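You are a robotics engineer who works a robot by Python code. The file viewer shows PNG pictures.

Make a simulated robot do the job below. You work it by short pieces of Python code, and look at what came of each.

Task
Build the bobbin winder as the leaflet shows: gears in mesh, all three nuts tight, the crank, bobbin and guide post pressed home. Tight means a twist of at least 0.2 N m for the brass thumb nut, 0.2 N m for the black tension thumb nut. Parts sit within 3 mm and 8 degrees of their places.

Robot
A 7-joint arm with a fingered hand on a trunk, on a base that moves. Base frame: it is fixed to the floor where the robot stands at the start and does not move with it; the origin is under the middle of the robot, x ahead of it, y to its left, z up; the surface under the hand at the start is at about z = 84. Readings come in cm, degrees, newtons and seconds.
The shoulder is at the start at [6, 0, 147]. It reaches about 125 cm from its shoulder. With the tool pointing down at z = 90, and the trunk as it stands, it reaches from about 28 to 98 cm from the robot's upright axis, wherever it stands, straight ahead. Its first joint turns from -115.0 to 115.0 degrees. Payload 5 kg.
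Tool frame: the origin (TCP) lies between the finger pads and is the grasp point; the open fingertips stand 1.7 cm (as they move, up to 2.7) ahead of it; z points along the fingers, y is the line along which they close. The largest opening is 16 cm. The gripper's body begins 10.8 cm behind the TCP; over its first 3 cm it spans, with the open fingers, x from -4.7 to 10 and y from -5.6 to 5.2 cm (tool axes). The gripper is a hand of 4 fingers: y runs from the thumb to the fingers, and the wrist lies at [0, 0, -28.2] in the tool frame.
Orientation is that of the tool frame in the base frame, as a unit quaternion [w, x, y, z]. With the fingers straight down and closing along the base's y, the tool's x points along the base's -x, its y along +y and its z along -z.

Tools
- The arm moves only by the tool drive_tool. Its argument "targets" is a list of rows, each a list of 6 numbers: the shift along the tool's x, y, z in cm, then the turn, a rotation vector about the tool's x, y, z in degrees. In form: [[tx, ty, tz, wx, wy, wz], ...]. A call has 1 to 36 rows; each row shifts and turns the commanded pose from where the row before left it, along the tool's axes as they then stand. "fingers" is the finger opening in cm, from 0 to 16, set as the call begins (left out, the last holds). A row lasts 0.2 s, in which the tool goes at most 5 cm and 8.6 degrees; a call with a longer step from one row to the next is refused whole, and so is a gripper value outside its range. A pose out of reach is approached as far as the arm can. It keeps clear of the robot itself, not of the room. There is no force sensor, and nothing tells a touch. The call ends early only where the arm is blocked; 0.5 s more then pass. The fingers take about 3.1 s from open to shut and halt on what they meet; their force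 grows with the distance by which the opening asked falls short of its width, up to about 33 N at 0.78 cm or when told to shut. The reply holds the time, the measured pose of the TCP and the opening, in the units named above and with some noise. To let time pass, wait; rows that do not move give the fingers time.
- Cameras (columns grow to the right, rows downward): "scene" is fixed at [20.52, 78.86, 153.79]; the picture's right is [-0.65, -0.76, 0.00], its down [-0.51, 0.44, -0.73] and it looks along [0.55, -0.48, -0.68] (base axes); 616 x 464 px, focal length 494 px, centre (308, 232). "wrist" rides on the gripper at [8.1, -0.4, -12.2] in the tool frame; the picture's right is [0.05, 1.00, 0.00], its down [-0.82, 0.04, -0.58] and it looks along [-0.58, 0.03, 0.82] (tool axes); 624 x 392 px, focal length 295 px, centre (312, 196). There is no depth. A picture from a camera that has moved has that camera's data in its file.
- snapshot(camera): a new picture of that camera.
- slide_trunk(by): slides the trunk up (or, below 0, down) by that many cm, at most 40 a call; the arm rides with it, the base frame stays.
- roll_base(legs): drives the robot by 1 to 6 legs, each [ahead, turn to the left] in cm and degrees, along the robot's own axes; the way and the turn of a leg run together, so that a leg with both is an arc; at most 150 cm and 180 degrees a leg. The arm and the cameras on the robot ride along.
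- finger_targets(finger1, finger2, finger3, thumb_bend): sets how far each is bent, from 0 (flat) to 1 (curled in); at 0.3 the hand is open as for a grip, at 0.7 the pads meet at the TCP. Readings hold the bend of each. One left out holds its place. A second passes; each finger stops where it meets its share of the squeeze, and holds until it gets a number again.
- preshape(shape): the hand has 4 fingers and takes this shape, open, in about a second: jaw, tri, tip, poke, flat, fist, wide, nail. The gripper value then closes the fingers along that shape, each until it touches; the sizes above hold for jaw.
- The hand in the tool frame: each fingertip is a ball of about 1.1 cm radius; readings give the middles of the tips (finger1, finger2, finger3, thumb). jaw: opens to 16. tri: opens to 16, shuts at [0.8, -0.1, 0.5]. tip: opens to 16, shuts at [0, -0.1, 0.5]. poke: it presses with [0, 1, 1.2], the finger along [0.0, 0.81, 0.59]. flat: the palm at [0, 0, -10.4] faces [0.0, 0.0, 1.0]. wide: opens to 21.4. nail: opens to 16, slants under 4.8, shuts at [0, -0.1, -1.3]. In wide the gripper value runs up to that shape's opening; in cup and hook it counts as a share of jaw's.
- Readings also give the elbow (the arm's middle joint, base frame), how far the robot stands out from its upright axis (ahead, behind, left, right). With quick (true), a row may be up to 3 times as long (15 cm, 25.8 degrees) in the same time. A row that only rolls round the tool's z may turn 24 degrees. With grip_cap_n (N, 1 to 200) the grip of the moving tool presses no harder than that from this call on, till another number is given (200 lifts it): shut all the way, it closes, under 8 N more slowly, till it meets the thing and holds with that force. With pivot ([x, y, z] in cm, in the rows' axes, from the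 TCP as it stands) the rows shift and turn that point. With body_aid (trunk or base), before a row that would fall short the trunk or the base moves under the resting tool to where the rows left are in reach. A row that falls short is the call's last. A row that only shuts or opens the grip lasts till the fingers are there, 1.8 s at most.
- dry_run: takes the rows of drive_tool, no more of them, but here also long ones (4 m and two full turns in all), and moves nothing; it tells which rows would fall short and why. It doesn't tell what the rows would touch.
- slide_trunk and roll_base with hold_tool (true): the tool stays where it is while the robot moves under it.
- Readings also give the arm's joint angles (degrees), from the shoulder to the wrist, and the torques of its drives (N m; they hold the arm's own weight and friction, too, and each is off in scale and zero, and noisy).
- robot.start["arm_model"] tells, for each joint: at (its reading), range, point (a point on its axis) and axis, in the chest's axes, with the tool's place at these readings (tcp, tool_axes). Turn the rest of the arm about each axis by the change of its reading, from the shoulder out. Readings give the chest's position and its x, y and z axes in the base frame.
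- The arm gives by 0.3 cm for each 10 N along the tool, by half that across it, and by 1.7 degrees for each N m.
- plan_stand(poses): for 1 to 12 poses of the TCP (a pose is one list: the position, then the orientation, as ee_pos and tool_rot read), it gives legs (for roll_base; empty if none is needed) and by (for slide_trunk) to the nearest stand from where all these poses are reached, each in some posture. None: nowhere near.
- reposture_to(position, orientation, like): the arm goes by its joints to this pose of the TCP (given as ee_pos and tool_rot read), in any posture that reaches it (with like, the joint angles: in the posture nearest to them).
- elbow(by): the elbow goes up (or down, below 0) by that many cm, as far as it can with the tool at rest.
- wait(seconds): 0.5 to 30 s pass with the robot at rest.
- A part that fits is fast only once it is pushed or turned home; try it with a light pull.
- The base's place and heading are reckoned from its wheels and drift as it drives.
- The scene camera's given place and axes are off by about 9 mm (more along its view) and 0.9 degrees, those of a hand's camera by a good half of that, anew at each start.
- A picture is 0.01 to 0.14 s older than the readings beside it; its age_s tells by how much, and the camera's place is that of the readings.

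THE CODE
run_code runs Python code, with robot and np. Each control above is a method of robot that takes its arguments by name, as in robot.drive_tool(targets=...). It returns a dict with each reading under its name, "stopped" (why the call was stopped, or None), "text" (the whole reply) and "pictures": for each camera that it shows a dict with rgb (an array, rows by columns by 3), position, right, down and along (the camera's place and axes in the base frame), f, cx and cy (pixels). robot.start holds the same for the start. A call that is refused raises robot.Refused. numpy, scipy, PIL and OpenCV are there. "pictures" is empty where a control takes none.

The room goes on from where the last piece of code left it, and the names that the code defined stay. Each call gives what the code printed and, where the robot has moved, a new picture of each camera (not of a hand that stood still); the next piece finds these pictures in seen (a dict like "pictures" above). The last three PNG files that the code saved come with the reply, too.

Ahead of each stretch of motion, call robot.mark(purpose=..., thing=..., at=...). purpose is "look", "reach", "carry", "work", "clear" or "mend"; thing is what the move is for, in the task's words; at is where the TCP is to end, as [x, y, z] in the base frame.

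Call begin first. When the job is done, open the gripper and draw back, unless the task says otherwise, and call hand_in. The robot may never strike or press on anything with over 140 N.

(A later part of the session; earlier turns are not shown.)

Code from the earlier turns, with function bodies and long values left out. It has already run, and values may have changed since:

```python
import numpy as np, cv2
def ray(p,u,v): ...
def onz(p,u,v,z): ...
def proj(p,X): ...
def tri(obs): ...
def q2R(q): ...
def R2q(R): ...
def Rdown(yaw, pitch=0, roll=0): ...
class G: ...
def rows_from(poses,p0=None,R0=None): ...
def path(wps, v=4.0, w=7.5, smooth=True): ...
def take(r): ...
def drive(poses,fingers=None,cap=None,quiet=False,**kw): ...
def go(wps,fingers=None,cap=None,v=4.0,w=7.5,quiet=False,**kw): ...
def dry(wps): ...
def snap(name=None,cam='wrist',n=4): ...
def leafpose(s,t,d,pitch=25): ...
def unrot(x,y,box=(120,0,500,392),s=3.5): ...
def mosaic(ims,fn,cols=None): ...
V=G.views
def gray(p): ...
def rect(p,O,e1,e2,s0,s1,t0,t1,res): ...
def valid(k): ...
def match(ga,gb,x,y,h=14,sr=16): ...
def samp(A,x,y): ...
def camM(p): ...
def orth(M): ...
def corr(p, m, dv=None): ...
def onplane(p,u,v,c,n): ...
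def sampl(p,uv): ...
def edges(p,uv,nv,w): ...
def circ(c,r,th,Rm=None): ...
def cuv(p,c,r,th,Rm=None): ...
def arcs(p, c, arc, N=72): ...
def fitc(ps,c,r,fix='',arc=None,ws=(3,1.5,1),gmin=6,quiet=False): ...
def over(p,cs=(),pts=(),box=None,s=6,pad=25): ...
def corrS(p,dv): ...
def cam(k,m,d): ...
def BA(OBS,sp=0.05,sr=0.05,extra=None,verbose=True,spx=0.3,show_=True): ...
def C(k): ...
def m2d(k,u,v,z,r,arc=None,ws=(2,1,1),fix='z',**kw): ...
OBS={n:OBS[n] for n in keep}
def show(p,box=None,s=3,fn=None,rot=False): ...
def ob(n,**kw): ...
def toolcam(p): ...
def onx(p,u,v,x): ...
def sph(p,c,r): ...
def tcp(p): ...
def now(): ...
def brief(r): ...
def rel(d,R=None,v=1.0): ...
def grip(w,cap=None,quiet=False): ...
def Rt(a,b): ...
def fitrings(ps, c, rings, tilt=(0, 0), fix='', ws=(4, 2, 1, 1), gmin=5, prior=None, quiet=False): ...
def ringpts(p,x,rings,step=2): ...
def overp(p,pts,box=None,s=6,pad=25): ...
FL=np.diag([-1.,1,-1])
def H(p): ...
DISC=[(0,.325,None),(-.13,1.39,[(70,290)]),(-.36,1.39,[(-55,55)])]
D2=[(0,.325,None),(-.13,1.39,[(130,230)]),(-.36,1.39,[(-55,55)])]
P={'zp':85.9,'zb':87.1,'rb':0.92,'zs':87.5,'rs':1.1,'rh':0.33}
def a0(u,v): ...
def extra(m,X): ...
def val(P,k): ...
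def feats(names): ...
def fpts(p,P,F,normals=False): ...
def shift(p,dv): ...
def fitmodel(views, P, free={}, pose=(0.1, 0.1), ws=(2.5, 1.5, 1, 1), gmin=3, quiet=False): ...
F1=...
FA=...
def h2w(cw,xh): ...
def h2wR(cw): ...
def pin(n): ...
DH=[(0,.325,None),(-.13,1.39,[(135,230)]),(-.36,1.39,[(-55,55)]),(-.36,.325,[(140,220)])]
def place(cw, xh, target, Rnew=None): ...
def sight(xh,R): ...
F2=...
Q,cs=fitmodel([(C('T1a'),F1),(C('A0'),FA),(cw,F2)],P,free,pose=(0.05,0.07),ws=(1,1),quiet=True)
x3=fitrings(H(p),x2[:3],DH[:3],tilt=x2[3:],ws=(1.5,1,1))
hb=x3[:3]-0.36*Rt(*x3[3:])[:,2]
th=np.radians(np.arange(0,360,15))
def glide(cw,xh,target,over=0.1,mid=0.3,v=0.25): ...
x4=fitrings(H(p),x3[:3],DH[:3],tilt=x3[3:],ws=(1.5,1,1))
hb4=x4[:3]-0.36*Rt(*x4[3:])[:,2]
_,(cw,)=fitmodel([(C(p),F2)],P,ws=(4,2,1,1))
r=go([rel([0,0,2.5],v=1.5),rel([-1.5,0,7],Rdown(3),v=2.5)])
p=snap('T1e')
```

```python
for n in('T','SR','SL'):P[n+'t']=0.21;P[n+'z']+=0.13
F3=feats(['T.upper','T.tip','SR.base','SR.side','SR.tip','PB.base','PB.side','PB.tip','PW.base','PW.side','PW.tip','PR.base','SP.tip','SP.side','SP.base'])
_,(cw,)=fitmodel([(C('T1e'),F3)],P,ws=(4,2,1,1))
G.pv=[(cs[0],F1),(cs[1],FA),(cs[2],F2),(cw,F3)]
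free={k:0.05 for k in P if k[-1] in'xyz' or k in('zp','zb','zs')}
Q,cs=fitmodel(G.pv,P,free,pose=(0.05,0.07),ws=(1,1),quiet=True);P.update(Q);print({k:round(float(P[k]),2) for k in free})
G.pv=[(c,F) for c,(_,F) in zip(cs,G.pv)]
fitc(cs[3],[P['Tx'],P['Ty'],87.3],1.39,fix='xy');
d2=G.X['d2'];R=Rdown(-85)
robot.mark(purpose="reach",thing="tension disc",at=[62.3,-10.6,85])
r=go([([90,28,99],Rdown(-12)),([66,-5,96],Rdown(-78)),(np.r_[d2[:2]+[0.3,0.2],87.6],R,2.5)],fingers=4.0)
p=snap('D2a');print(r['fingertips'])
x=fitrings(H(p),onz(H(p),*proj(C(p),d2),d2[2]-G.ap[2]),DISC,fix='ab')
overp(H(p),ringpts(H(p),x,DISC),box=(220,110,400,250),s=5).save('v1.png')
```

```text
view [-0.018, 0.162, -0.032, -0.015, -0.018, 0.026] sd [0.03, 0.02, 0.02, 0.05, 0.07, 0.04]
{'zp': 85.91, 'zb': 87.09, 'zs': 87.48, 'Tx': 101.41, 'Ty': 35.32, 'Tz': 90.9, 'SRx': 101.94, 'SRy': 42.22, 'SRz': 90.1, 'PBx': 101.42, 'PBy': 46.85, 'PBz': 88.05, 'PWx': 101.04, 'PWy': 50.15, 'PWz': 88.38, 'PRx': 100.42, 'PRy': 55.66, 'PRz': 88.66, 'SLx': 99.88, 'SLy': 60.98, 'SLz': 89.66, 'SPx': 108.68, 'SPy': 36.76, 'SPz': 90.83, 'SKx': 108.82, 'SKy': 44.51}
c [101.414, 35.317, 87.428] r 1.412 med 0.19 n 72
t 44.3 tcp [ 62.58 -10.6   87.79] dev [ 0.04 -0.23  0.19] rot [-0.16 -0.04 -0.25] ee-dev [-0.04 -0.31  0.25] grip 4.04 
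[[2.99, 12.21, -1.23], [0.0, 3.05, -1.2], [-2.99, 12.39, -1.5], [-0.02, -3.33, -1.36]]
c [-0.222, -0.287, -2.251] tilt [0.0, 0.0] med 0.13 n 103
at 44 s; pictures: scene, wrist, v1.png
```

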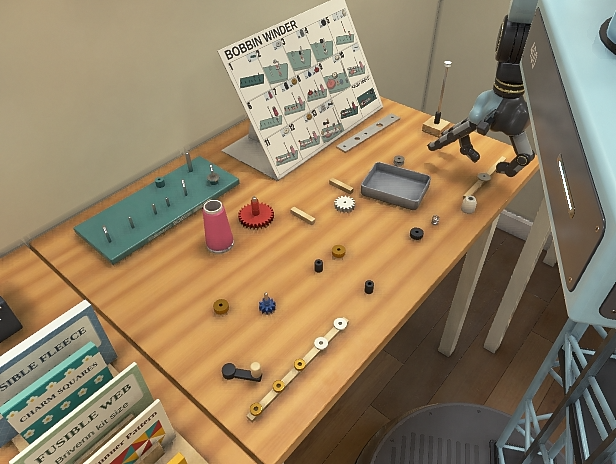

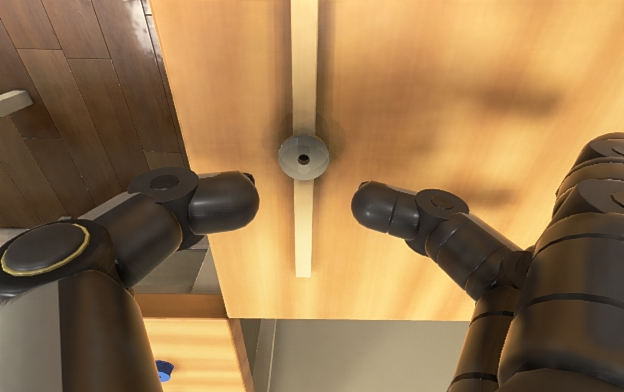

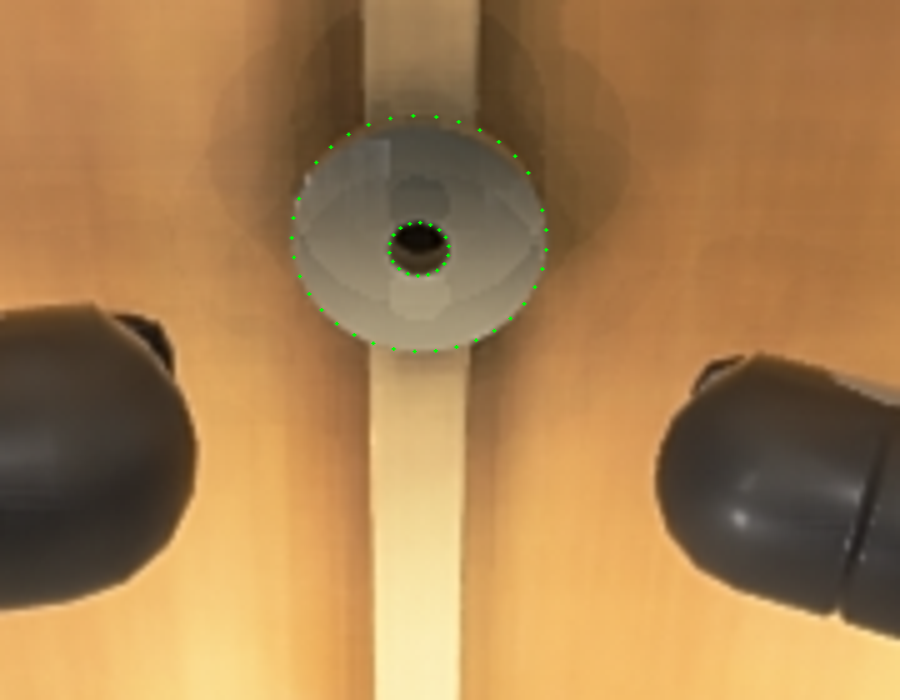

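```python
def hd(xh,goal): return G.R@FL@(np.array(xh[:3])-np.array(goal))
d=hd(x,[-0.03,-0.2,0.62]);print(d)
r=go([rel(d*[1,1,0.5],v=1.2),rel(d,v=0.8)])
r=grip(0,cap=5);print(r['fingertips'])
p=snap('D2b')
x2=fitrings(H(p),[-0.03,-0.25,0.62],D2)
overp(H(p),ringpts(H(p),x2,D2),box=(235,140,375,250),s=7).save('v1.png')
```

```text
[-0.1   0.18 -2.87]
t 45.8 tcp [ 62.29 -10.44  85.01] dev [-0.14 -0.26  0.28] rot [-0.27 -0.02 -0.26] ee-dev [-0.14 -0.16  0.12] grip 4.04 
t 47.5 tcp [ 62.29 -10.45  85.02] dev [-0.15 -0.26  0.29] rot [-0.3  -0.03 -0.26] ee-dev [-0.15 -0.17  0.13] grip 1.94 
tips [-0.07, 1.92, -1.2] [0.03, -2.53, -1.39]
[[2.98, 11.74, -0.83], [-0.07, 1.92, -1.2], [-3.06, 11.62, -0.74], [0.03, -2.53, -1.39]]
c [0.103, -0.363, 0.692] tilt [0.5, 0.0] med 0.13 n 76
at 48 s; pictures: scene, wrist, v1.png
```

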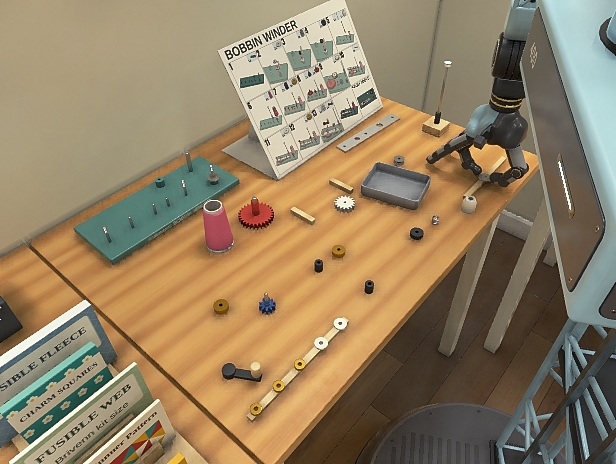

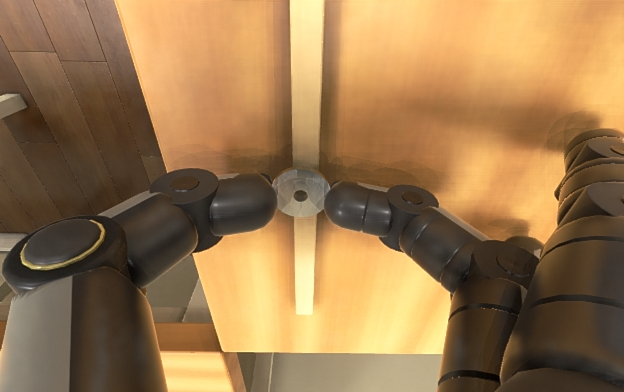

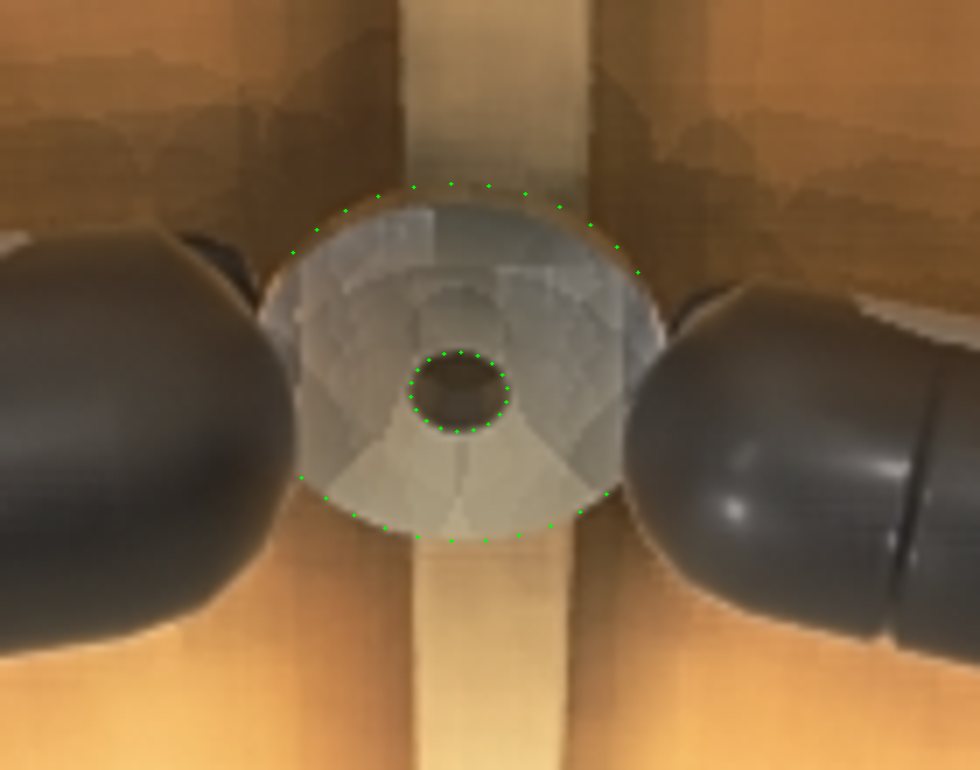

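```python
G.pdev=np.array([-0.08,-0.13,-0.16])
def hover(xh,target,R,gap):
    return np.array(target)-gap*sight(xh,R)-R@FL@np.array(xh)-G.pdev
hb=x2[:3]-[0,0,0.38];R=Rdown(7);hp=hover(hb,pin('T'),R,1.1)
robot.mark(purpose="carry",thing="tension disc",at=[101.4,35.7,88.5])
r=go([rel([0,0,1.6],v=0.8),([65,-6,95],Rdown(-78),3),([90,29,98],Rdown(-8)),(hp+[-1,-0.3,3],R,3),(hp,R,1.5)])
p=snap('T2a',n=6);print(r['fingertips'])
F2=feats(['SR.base','PB.base','PB.side','PB.tip','SP.tip','SP.side','SP.base'])+[('ring',('SKx','SKy'),'zs','rh',None,24)]
_,(cw,)=fitmodel([(C(p),F2)],P,ws=(4,2,1,1))
x3=fitrings(H(p),x2[:3],D2,tilt=x2[3:],ws=(3,1.5,1,1))
def miss(cw,xh,target):
    hw=h2w(cw,xh);s=sight(xh,G.R);m=hw+s*(hw[2]-target[2])-target;print('gap %.2f'%(hw[2]-target[2]),'miss at meeting',m[:2],'pdev',h2w(cw,[0,0,0])-G.p);return m
hb=x3[:3]-0.38*Rt(*x3[3:])[:,2];miss(cw,hb,pin('T'))
overp(cw,list(fpts(cw,P,F2))+[h2w(cw,q) for q in ringpts(H(p),x3,D2)],box=(260,120,520,300),s=6).save('v1.png')
```

```text
t 52.9 tcp [100.72  35.51  91.75] dev [ 0.12 -0.19 -0.1 ] rot [-0.21  0.02 -0.21] ee-dev [-0.02 -0.19  0.04] grip 1.85 
[[2.96, 10.13, 0.23], [-0.01, 1.8, -1.13], [-2.95, 9.97, 0.17], [0.03, -2.53, -1.39]]
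view [-0.061, 0.015, 0.037, -0.001, 0.058, 0.001] sd [0.03, 0.03, 0.02, 0.07, 0.07, 0.06]
c [0.091, -0.363, 0.662] tilt [0.8, 1.4] med 0.08 n 80
gap 1.16 miss at meeting [ 0.14 -0.04] pdev [ 0.05 -0.18 -0.07]
at 53 s; pictures: scene, wrist, v1.png
```

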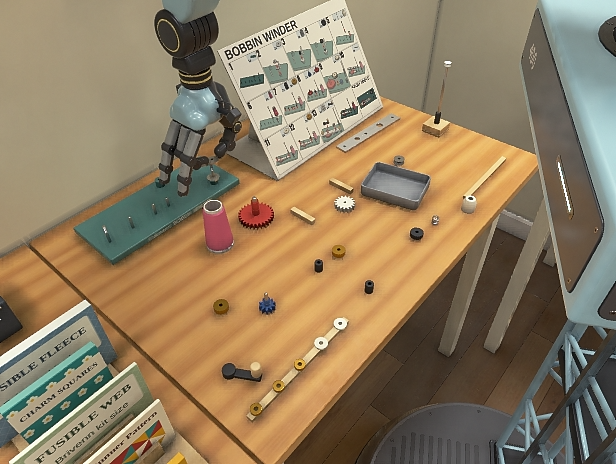

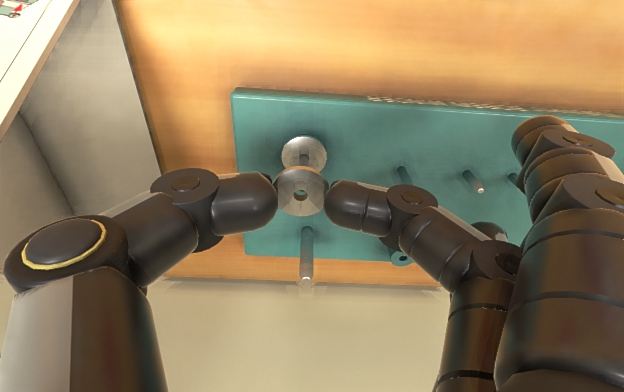

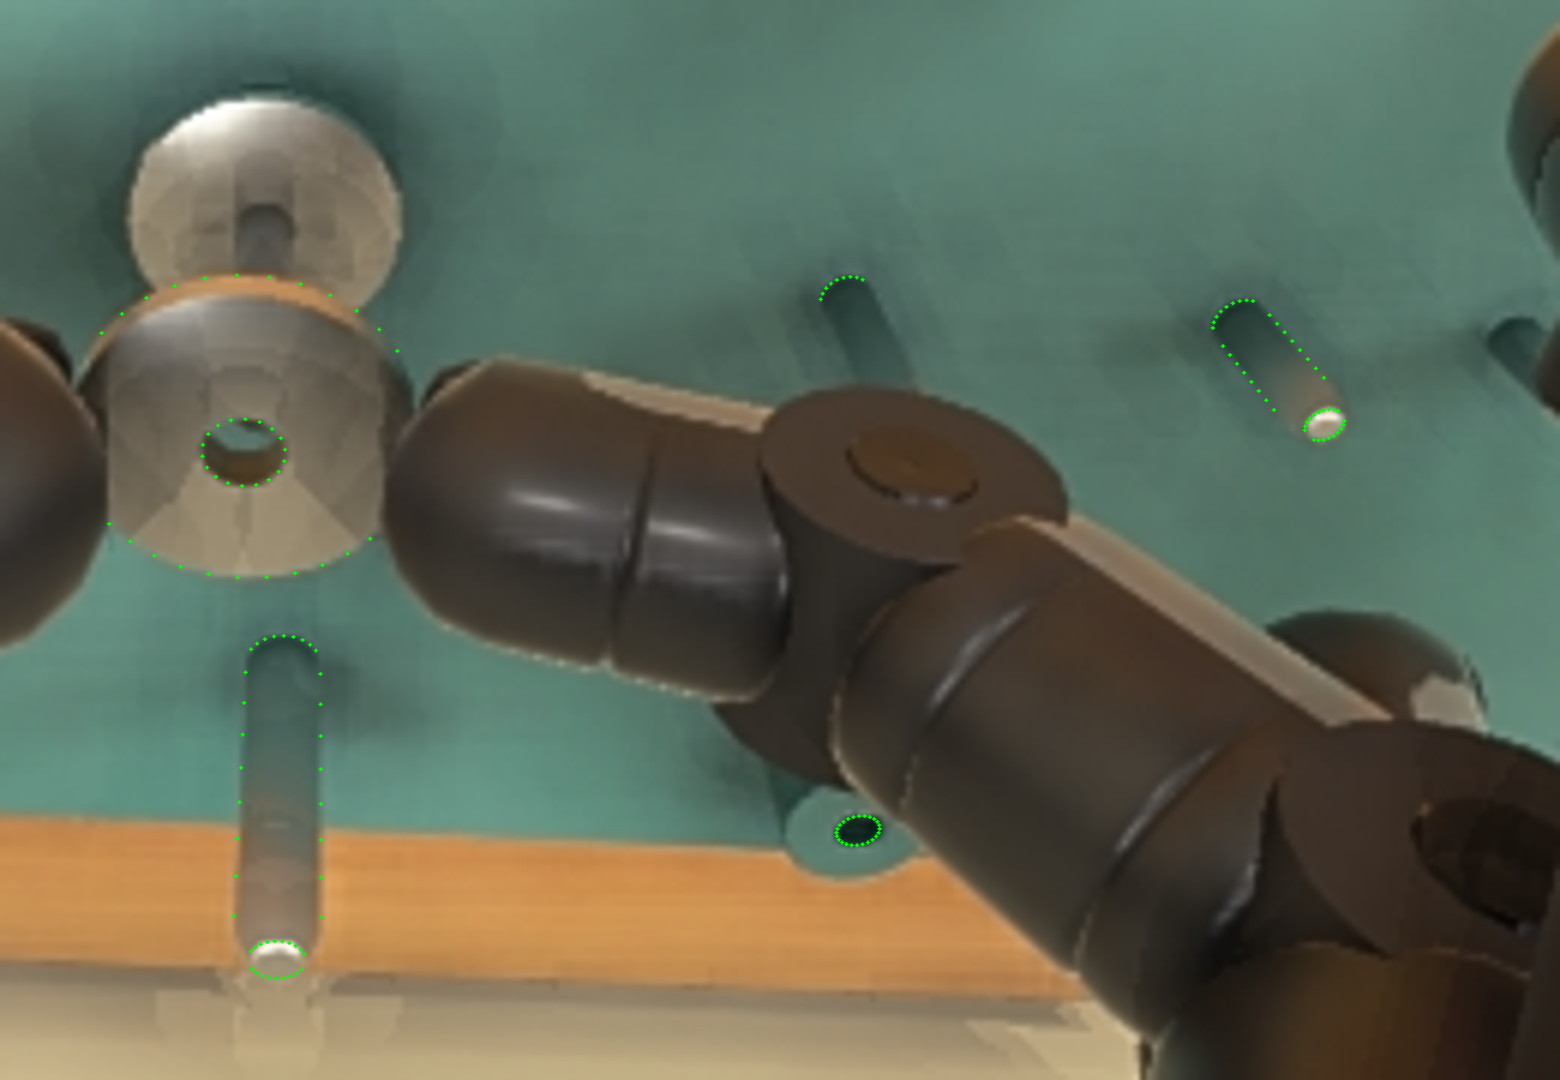

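```python
wp=glide(cw,hb,pin('T'),over=0.02);wp.append((wp[-1][0]+[0,0,-0.35],G.R,0.25))
r=go(wp);print(r['fingertips'])
p=snap('T2b',n=4)
_,(cw,)=fitmodel([(C(p),F2)],P,ws=(4,2,1,1))
x4=fitrings(H(p),x3[:3],D2[1:],tilt=x3[3:],ws=(2,1,1))
miss(cw,x4[:3]-0.38*Rt(*x4[3:])[:,2],pin('T'))
show(p,(250,130,370,240),6,'v1.png');
```

```text
t 54.7 tcp [101.4   35.66  90.3 ] dev [ 0.14 -0.18 -0.02] rot [-0.22 -0.03 -0.2 ] ee-dev [ 0.06 -0.11  0.07] grip 1.85 
[[2.96, 10.13, 0.23], [-0.01, 1.8, -1.13], [-2.95, 9.97, 0.17], [0.03, -2.53, -1.39]]
view [-0.114, 0.021, 0.042, 0.002, 0.069, -0.007] sd [0.03, 0.03, 0.02, 0.06, 0.07, 0.06]
c [0.12, -0.368, 0.615] tilt [0.9, 0.8] med 0.12 n 43
gap -0.33 miss at meeting [-0.21 -0.01] pdev [ 0.01 -0.16  0.02]
at 55 s; pictures: scene, wrist, v1.png
```

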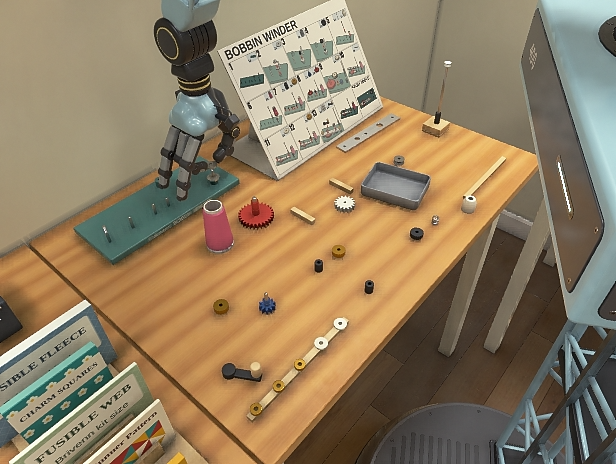

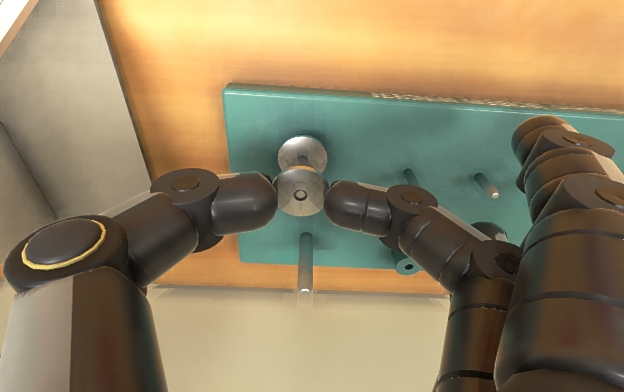

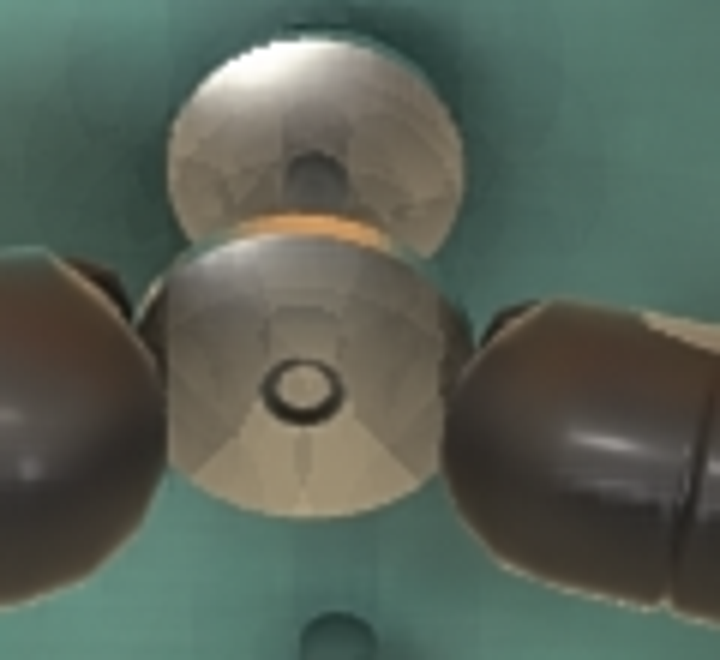

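```python
r=go([rel([0,0,-2.25],v=0.7)])
robot.mark(purpose="clear",thing="tension disc",at=[99,35,96])
r=grip(4.0,cap=5)
r=go([rel([0,0,3.5],v=2),rel([-1.5,0,7],v=3)])
p=snap('T2c');_,(cw,)=fitmodel([(C(p),F3)],P,ws=(4,2,1,1));fitc(cw,[P['Tx'],P['Ty'],87.75],1.39,fix='xy');
im=show(p,(260,100,360,200),6)
print('spring',onz(C('S'),435,222.5,84.4),'nut',onz(C('S'),416.6,232,85.4))
robot.mark(purpose="reach",thing="spring",at=[61,9,85])
r=go([([92,30,98],Rdown(5)),([63,13,98],Rdown(0))])
r=take(robot.preshape(shape='tip'));print(r['fingertips'],r['joint angles'])
p=snap('B1')
mosaic([im,show(p,(220,20,520,170),4)],'v1.png')
```

```text
t 56.3 tcp [101.14  35.57  88.14] dev [-0.11 -0.27  0.07] rot [-0.15 -0.02 -0.12] ee-dev [-0.03 -0.03  0.1 ] grip 1.84 
t 58.0 tcp [101.13  35.58  88.15] dev [-0.12 -0.26  0.08] rot [-0.14 -0.03 -0.12] ee-dev [-0.04 -0.02  0.11] grip 3.89 
tips [-0.01, 3.03, -1.21] [0.01, -3.25, -1.38]
t 59.6 tcp [99.59 35.71 95.13] dev [-0.16 -0.13  0.07] rot [-0.22 -0.05 -0.21] ee-dev [-0.22  0.01  0.02] grip 3.95 
view [0.056, 0.002, -0.129, 0.06, 0.004, 0.043] sd [0.03, 0.02, 0.02, 0.05, 0.07, 0.04]
c [101.414, 35.317, 87.996] r 1.400 med 0.18 n 72
spring [60.87  8.69 84.4 ] nut [61.08 14.58 85.4 ]
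t 62.7 tcp [63.18 13.08 98.24] dev [0.18 0.08 0.24] rot [-0.26  0.03  0.1 ] ee-dev [0.11 0.16 0.27] grip 3.95 
[[3.01, 12.22, -1.17], [0.07, 9.07, 0.68], [-3.02, 12.53, -1.57], [0.02, -8.94, 0.59]] [55.9, 54.7, -3.9, 138.2, -13.0, -13.2, -100.3]
at 64 s; pictures: scene, wrist
```

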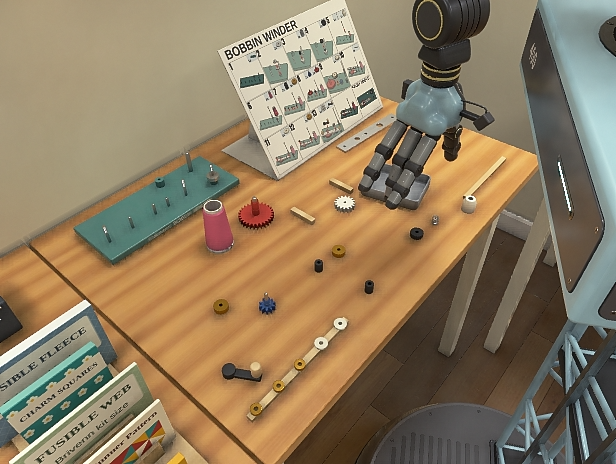

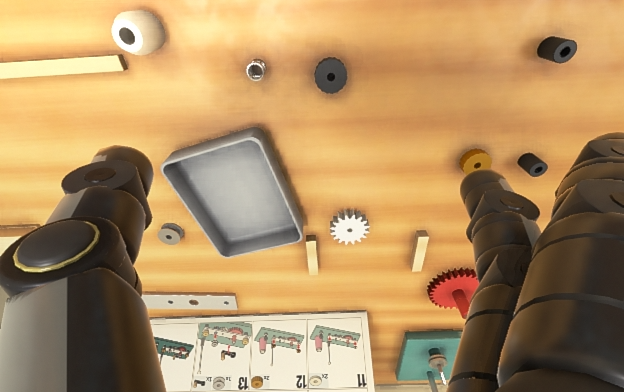

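```python
mosaic([show(V['T2c'],(265,105,345,185),7),show(p,(230,40,360,105),8)],'v1.png',1)
ims=[show(V['S'],b,9) for b in[(400,205,450,250),(305,238,355,283),(345,265,395,310),(322,182,372,227),(205,285,255,330),(243,283,293,328),(215,350,265,395),(232,190,282,235)]]
mosaic(ims,'v2.png',4)
```

```text
at 64 s; pictures: v1.png, v2.png
```

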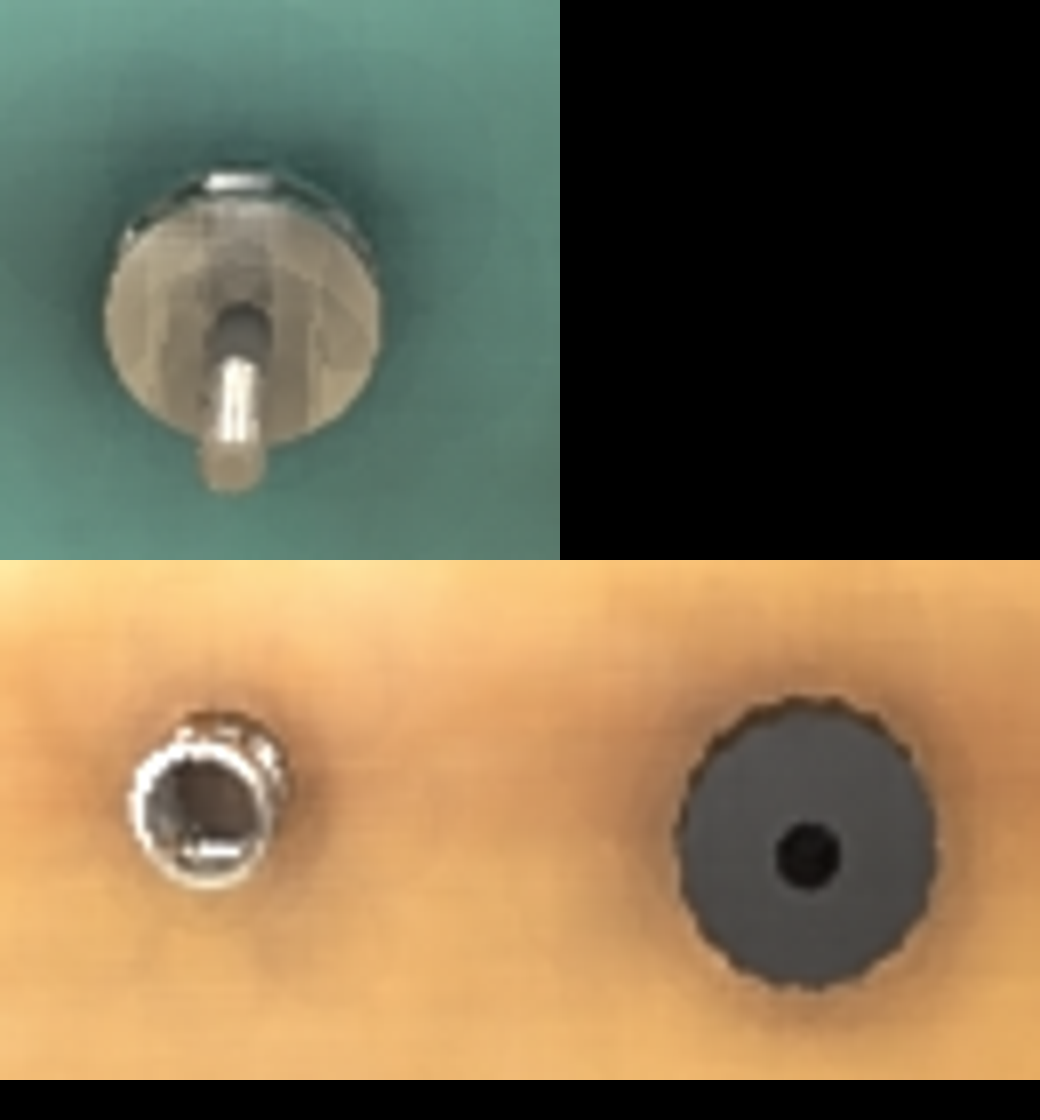

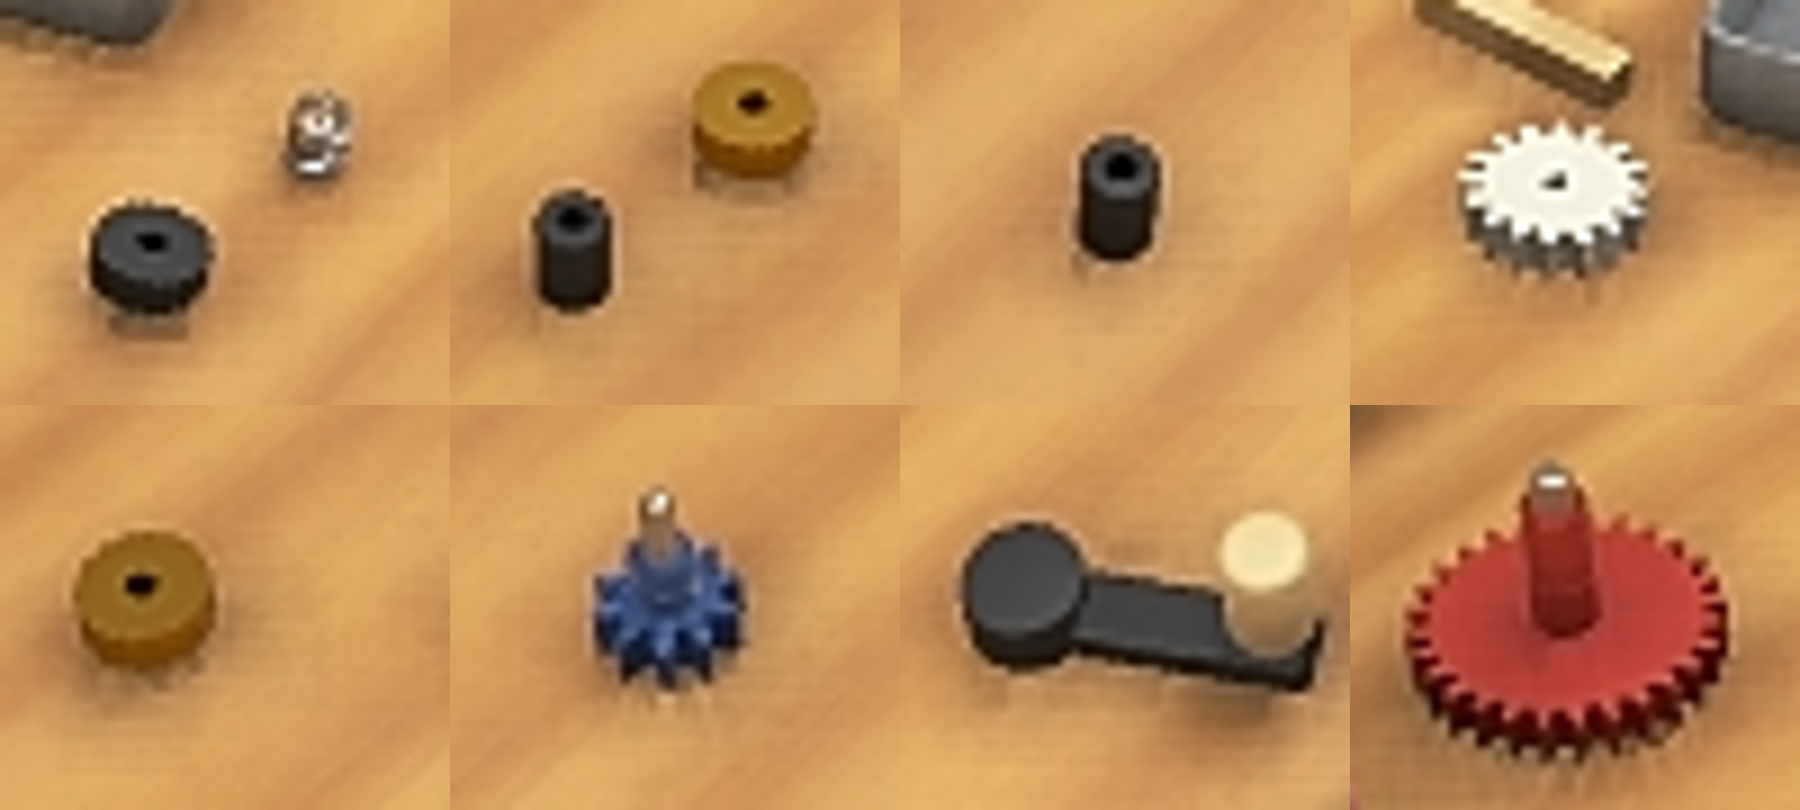

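```python
def s9(b,x,y,i): return (b[0]+(x-450*(i%4))/9,b[1]+(y-405*(i//4))/9,.4)
ob('blacknut',S=s9((400,205),151,241,0),B1=m2d('B1',331,77,85.5,.3))
ob('spring',S=s9((400,205),321,112,0)[:2]+(.8,),B1=(230+203/8,40+(815-560)/8,.5))
ob('spA',S=s9((305,238),572,217,1),B1=m2d('B1',538,169,86.5,.33));ob('nutB',S=s9((305,238),754,102,1),B1=m2d('B1',477.5,165.5,85.5,.3,ws=(1.5,1)))
ob('spB',S=s9((345,265),1120,165,2),B1=m2d('B1',566,51,86.5,.33));ob('white',S=s9((322,182),1555,181,3),B1=m2d('B1',349.5,228,85.6,.3,ws=(1.5,1)))
ob('holder',B1=m2d('B1',127.5,35.5,87.2,.55));ob('bob',B1=m2d('B1',169.5,234.5,85.4,.3,ws=(1.5,1)))
ob('bar0',B1=(224.8,302,.5));ob('bar1',B1=(194.8,302.3,.5));ob('bar2',B1=(171.8,302.2,.5))
ob('nutA',S=s9((205,285),142,584,4),A0=(460.5,69,.6)) if False else None
BA(OBS,sp=0.08,sr=0.1,extra=extra,verbose=False,show_=['blacknut','spring','spA','spB','nutB','white','holder','bob','bar0','bar1','d1','Ttip'])
print(G.D['B1'])
print('table',onz(C('S'),*s9((400,205),150,285,0)[:2],84.4))
for k,(b,x,y,i,z) in dict(nutA=((205,285),142,584,4,85.5),blue=((243,283),657,502,5,88),crank=((215,350),1025,576,6,85.9),knob=((215,350),1265,550,6,87.7)).items():print(k,onz(C('S'),*s9(b,x,y,i)[:2],z))
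fitc(C('B1'),G.X['spring'],0.68,fix='z',arc=[(90,270)]);fitc(C('B1'),G.X['blacknut'],1.35,fix='z',arc=[(80,280)]);
```

```text
mount [0.177, -0.011, 0.436, -0.24, 0.295, -0.492, -0.0] sd [0.083, 0.147, 0.174, 0.114, 0.12, 0.123, 0.0]
d1 [61.57 -4.63 85.44] sd [0.08 0.09 0.26] maxres 0.1
bob [79.96 -2.27 85.07] sd [0.13 0.08 0.26] maxres 0.7
holder [58.95  0.14 87.17] sd [0.07 0.07 0.27] maxres 0.4
bar0 [92.74  2.92 84.78] sd [0.13 0.1  0.24] maxres 1.5
bar1 [92.97 -1.64 84.78] sd [0.14 0.1  0.24] maxres 0.6
Ttip [101.45  35.41  90.62] sd [0.13 0.11 0.28] maxres 0.3
blacknut [61.11 14.67 85.49] sd [0.07 0.07 0.26] maxres 0.1
spring [61.08  8.66 85.63] sd [0.1  0.1  0.37] maxres 0.0
spA [67.96 34.9  86.13] sd [0.09 0.1  0.25] maxres 0.1
nutB [68.19 29.41 85.54] sd [0.09 0.1  0.25] maxres 0.2
spB [58.07 31.77 86.11] sd [0.08 0.1  0.25] maxres 0.1
white [77.35 18.42 85.17] sd [0.12 0.09 0.25] maxres 0.5
[-0.01  0.02  0.11 -0.03 -0.07  0.03]
table [60.84 14.79 84.4 ]
nutA [72.52 53.76 85.5 ]
blue [67.4  47.61 88.  ]
crank [61.12 60.11 85.9 ]
knob [57.76 57.33 87.7 ]
c [61.116, 8.642, 85.625] r 0.542 med 0.11 n 37
c [61.118, 14.665, 85.489] r 1.297 med 0.19 n 41
at 64 s; pictures: none, as the robot has not moved
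```

```python
for k in('bar0','bar1','bar2'):OBS[k].pop('B1')
BA(OBS,sp=0.08,sr=0.1,extra=extra,verbose=False,show_=['blacknut','spring','spA','Ttip'])
G.tdev=np.array([0.1,0.05,0.25])
r=go([(np.r_[G.X['spring'][:2]+[0,0.1],89.0]-G.tdev,Rdown(5))],fingers=2.6,v=0.9)
print(r['fingertips'],r['bend'])
p=snap('S1a')
show(p,(190,90,430,260),5,'v1.png');
```

```text
mount [0.182, -0.04, 0.437, -0.279, 0.3, -0.504, -0.0] sd [0.084, 0.149, 0.175, 0.118, 0.121, 0.125, 0.0]
Ttip [101.43  35.41  90.61] sd [0.13 0.11 0.28] maxres 0.3
blacknut [61.12 14.68 85.5 ] sd [0.07 0.08 0.27] maxres 0.1
spring [61.09  8.68 85.63] sd [0.1  0.1  0.37] maxres 0.1
spA [67.94 34.91 86.15] sd [0.1  0.11 0.25] maxres 0.1
t 66.9 tcp [61.1   8.71 88.78] dev [ 0.1  -0.01  0.03] rot [-0.24 -0.01 -0.21] ee-dev [0.03 0.06 0.26] grip 2.64 
[[2.99, 12.47, -1.5], [0.0, 2.17, 0.62], [-3.03, 12.24, -1.3], [-0.02, -2.68, 0.34]] [0.02, 0.64, 0.03, 0.63]
at 67 s; pictures: scene, wrist, v1.png
```

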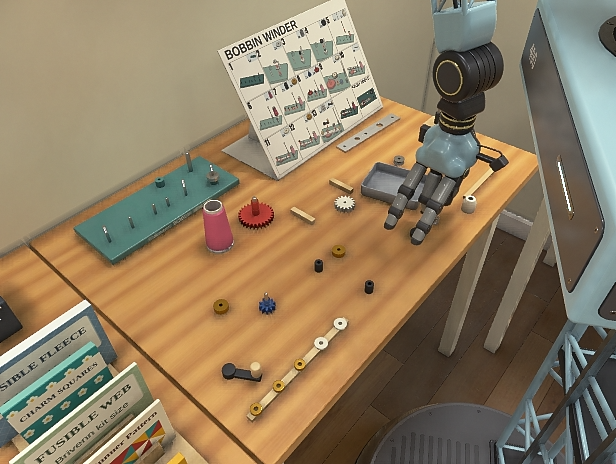

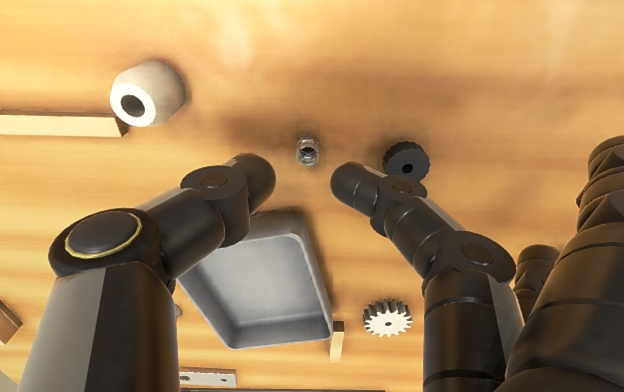

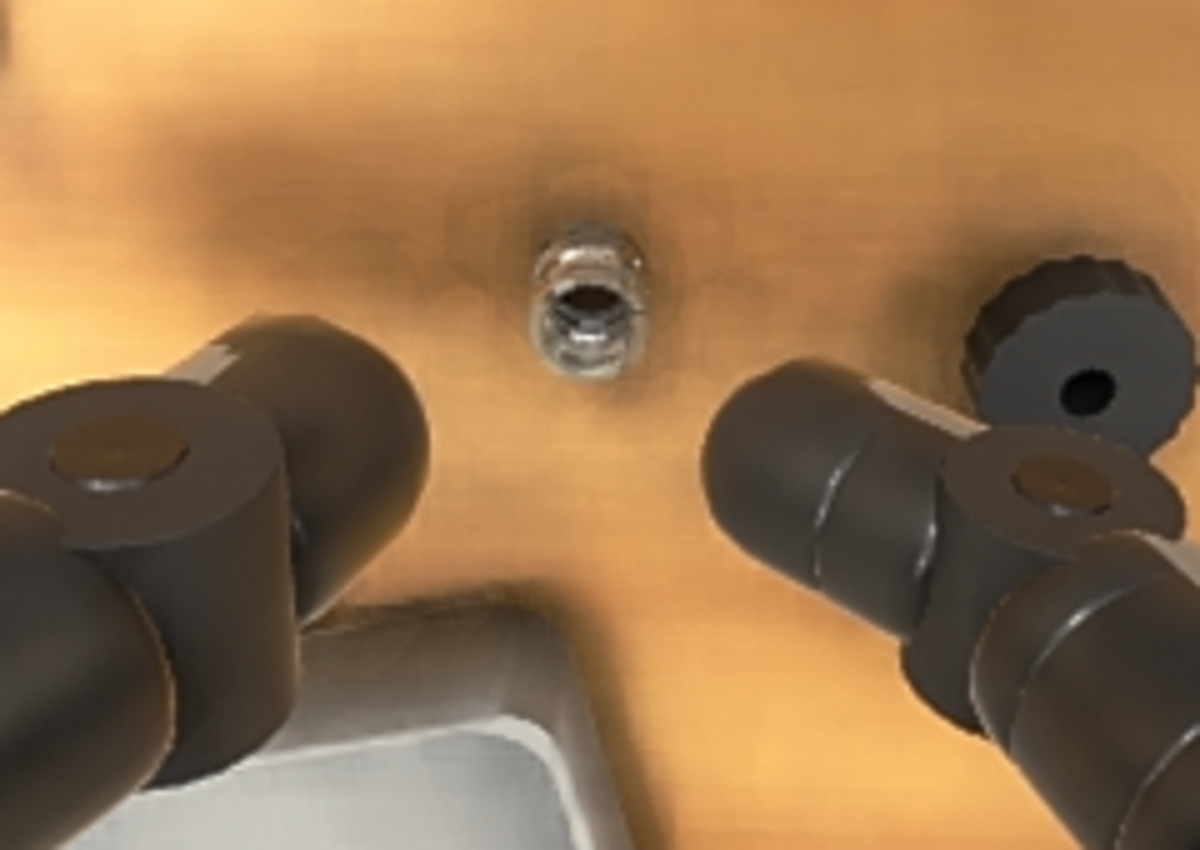

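```python
ob('blacknut',S1a=m2d('S1a',407.5,168.2,85.5,.3));ob('holder',S1a=m2d('S1a',132,106,87.2,.55));ob('white',S1a=m2d('S1a',387.3,320.5,85.2,.3,ws=(1.5,1)))
ob('spring',S1a=(308,155.5,.5))
BA(OBS,sp=0.08,sr=0.1,extra=extra,verbose=False,show_=['blacknut','spring','holder','white']);print(G.D['S1a'])
c=C('S1a')
a=fitc(c,G.X['spring'],0.62,fix='z',arc=[(80,280)]);b=fitc(c,a[:3]-[0,0,1.4],a[3],fix='xyr',arc=[(-60,60)])
a2=fitc(c,G.X['blacknut'],1.3,fix='xyzr'[:3],arc=[(-60,60)]);b2=fitc(c,a2[:3]-[0,0,1.1],1.3,fix='xyr',arc=[(-60,60)])
a3=fitc(c,G.X['holder'],.55,fix='z');b3=fitc(c,a3[:3]-[0,0,3],1.45,fix='xy',arc=[(-80,80)])
over(c,[a,b,a2,b2,a3,b3],box=(100,50,440,190),s=5).save('v1.png')
def w2h(cw,xw):
    ch=H(V['T1a']);return ch['position']+camM(ch)@(camM(cw).T@(np.array(xw)-cw['position']))
print(w2h(c,a[:3]),w2h(c,b[:3]))
```

```text
mount [0.177, -0.068, 0.424, -0.371, 0.281, -0.5, -0.0] sd [0.075, 0.142, 0.166, 0.117, 0.118, 0.112, 0.0]
holder [58.95  0.17 87.16] sd [0.06 0.06 0.25] maxres 0.3
blacknut [61.1  14.65 85.59] sd [0.07 0.07 0.24] maxres 0.5
spring [61.06  8.69 85.7 ] sd [0.08 0.07 0.26] maxres 0.2
white [77.48 18.44 84.93] sd [0.11 0.09 0.23] maxres 1.1
[-0.03 -0.02  0.14  0.03 -0.11  0.01]
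c [61.078, 8.65, 85.698] r 0.538 med 0.19 n 41
c [61.078, 8.65, 84.667] r 0.538 med 0.18 n 25
c [61.1, 14.654, 85.594] r 1.294 med 0.24 n 24
c [61.1, 14.654, 84.65] r 1.300 med 0.26 n 25
c [58.947, 0.169, 87.159] r 0.527 med 0.11 n 72
c [58.947, 0.169, 84.087] r 1.364 med 0.36 n 33
[-0.02 -0.04 -3.23] [-0.02 -0.03 -4.26]
at 67 s; pictures: v1.png
```

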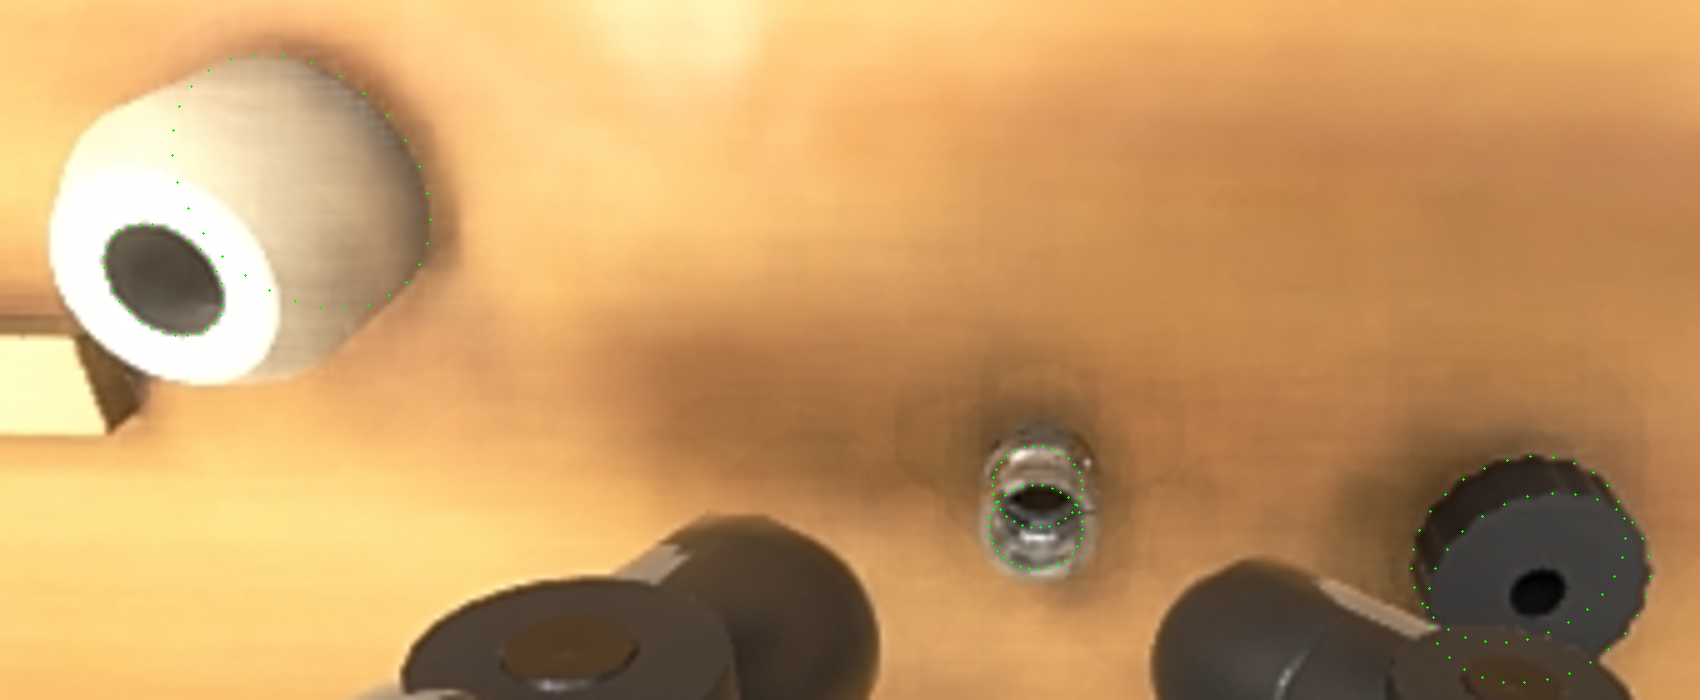

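```python
a=fitc(c,G.X['spring'],0.67,fix='zr',arc=[(80,280)],ws=(1,1));xs=w2h(c,a[:3]);print(xs)
d=hd(xs,[0.03,-0.13,xs[2]+2.97])
r=go([rel(d*[1,1,0.5],v=1.2),rel(d,v=0.8)]);print(r['fingertips'])
p0=snap('S1b')
r=grip(0,cap=5);print(r['fingertips'])
p=snap('S1c')
mosaic([show(p0,(250,130,370,215),8),show(p,(250,130,370,215),8)],'v1.png')
```

```text
c [60.995, 8.687, 85.698] r 0.670 med 0.44 n 41
[-0.1   0.01 -3.23]
t 68.5 tcp [60.89  8.9  85.99] dev [0.04 0.05 0.21] rot [-0.37  0.02 -0.18] ee-dev [-0.16  0.18  0.22] grip 2.57 
[[2.99, 12.47, -1.5], [-0.01, 2.3, 0.59], [-3.01, 12.31, -1.29], [0.04, -2.58, 0.39]]
t 69.2 tcp [60.87  8.85 85.91] dev [ 0.02 -0.01  0.13] rot [-0.57  0.06 -0.15] ee-dev [-0.13  0.01  0.22] grip 1.31 
tips [-0.01, 1.67, 0.62] [-0.03, -2.11, 0.44]
[[2.99, 12.47, -1.5], [-0.01, 1.67, 0.62], [-3.01, 12.31, -1.29], [-0.03, -2.11, 0.44]]
at 69 s; pictures: scene, wrist, v1.png
```

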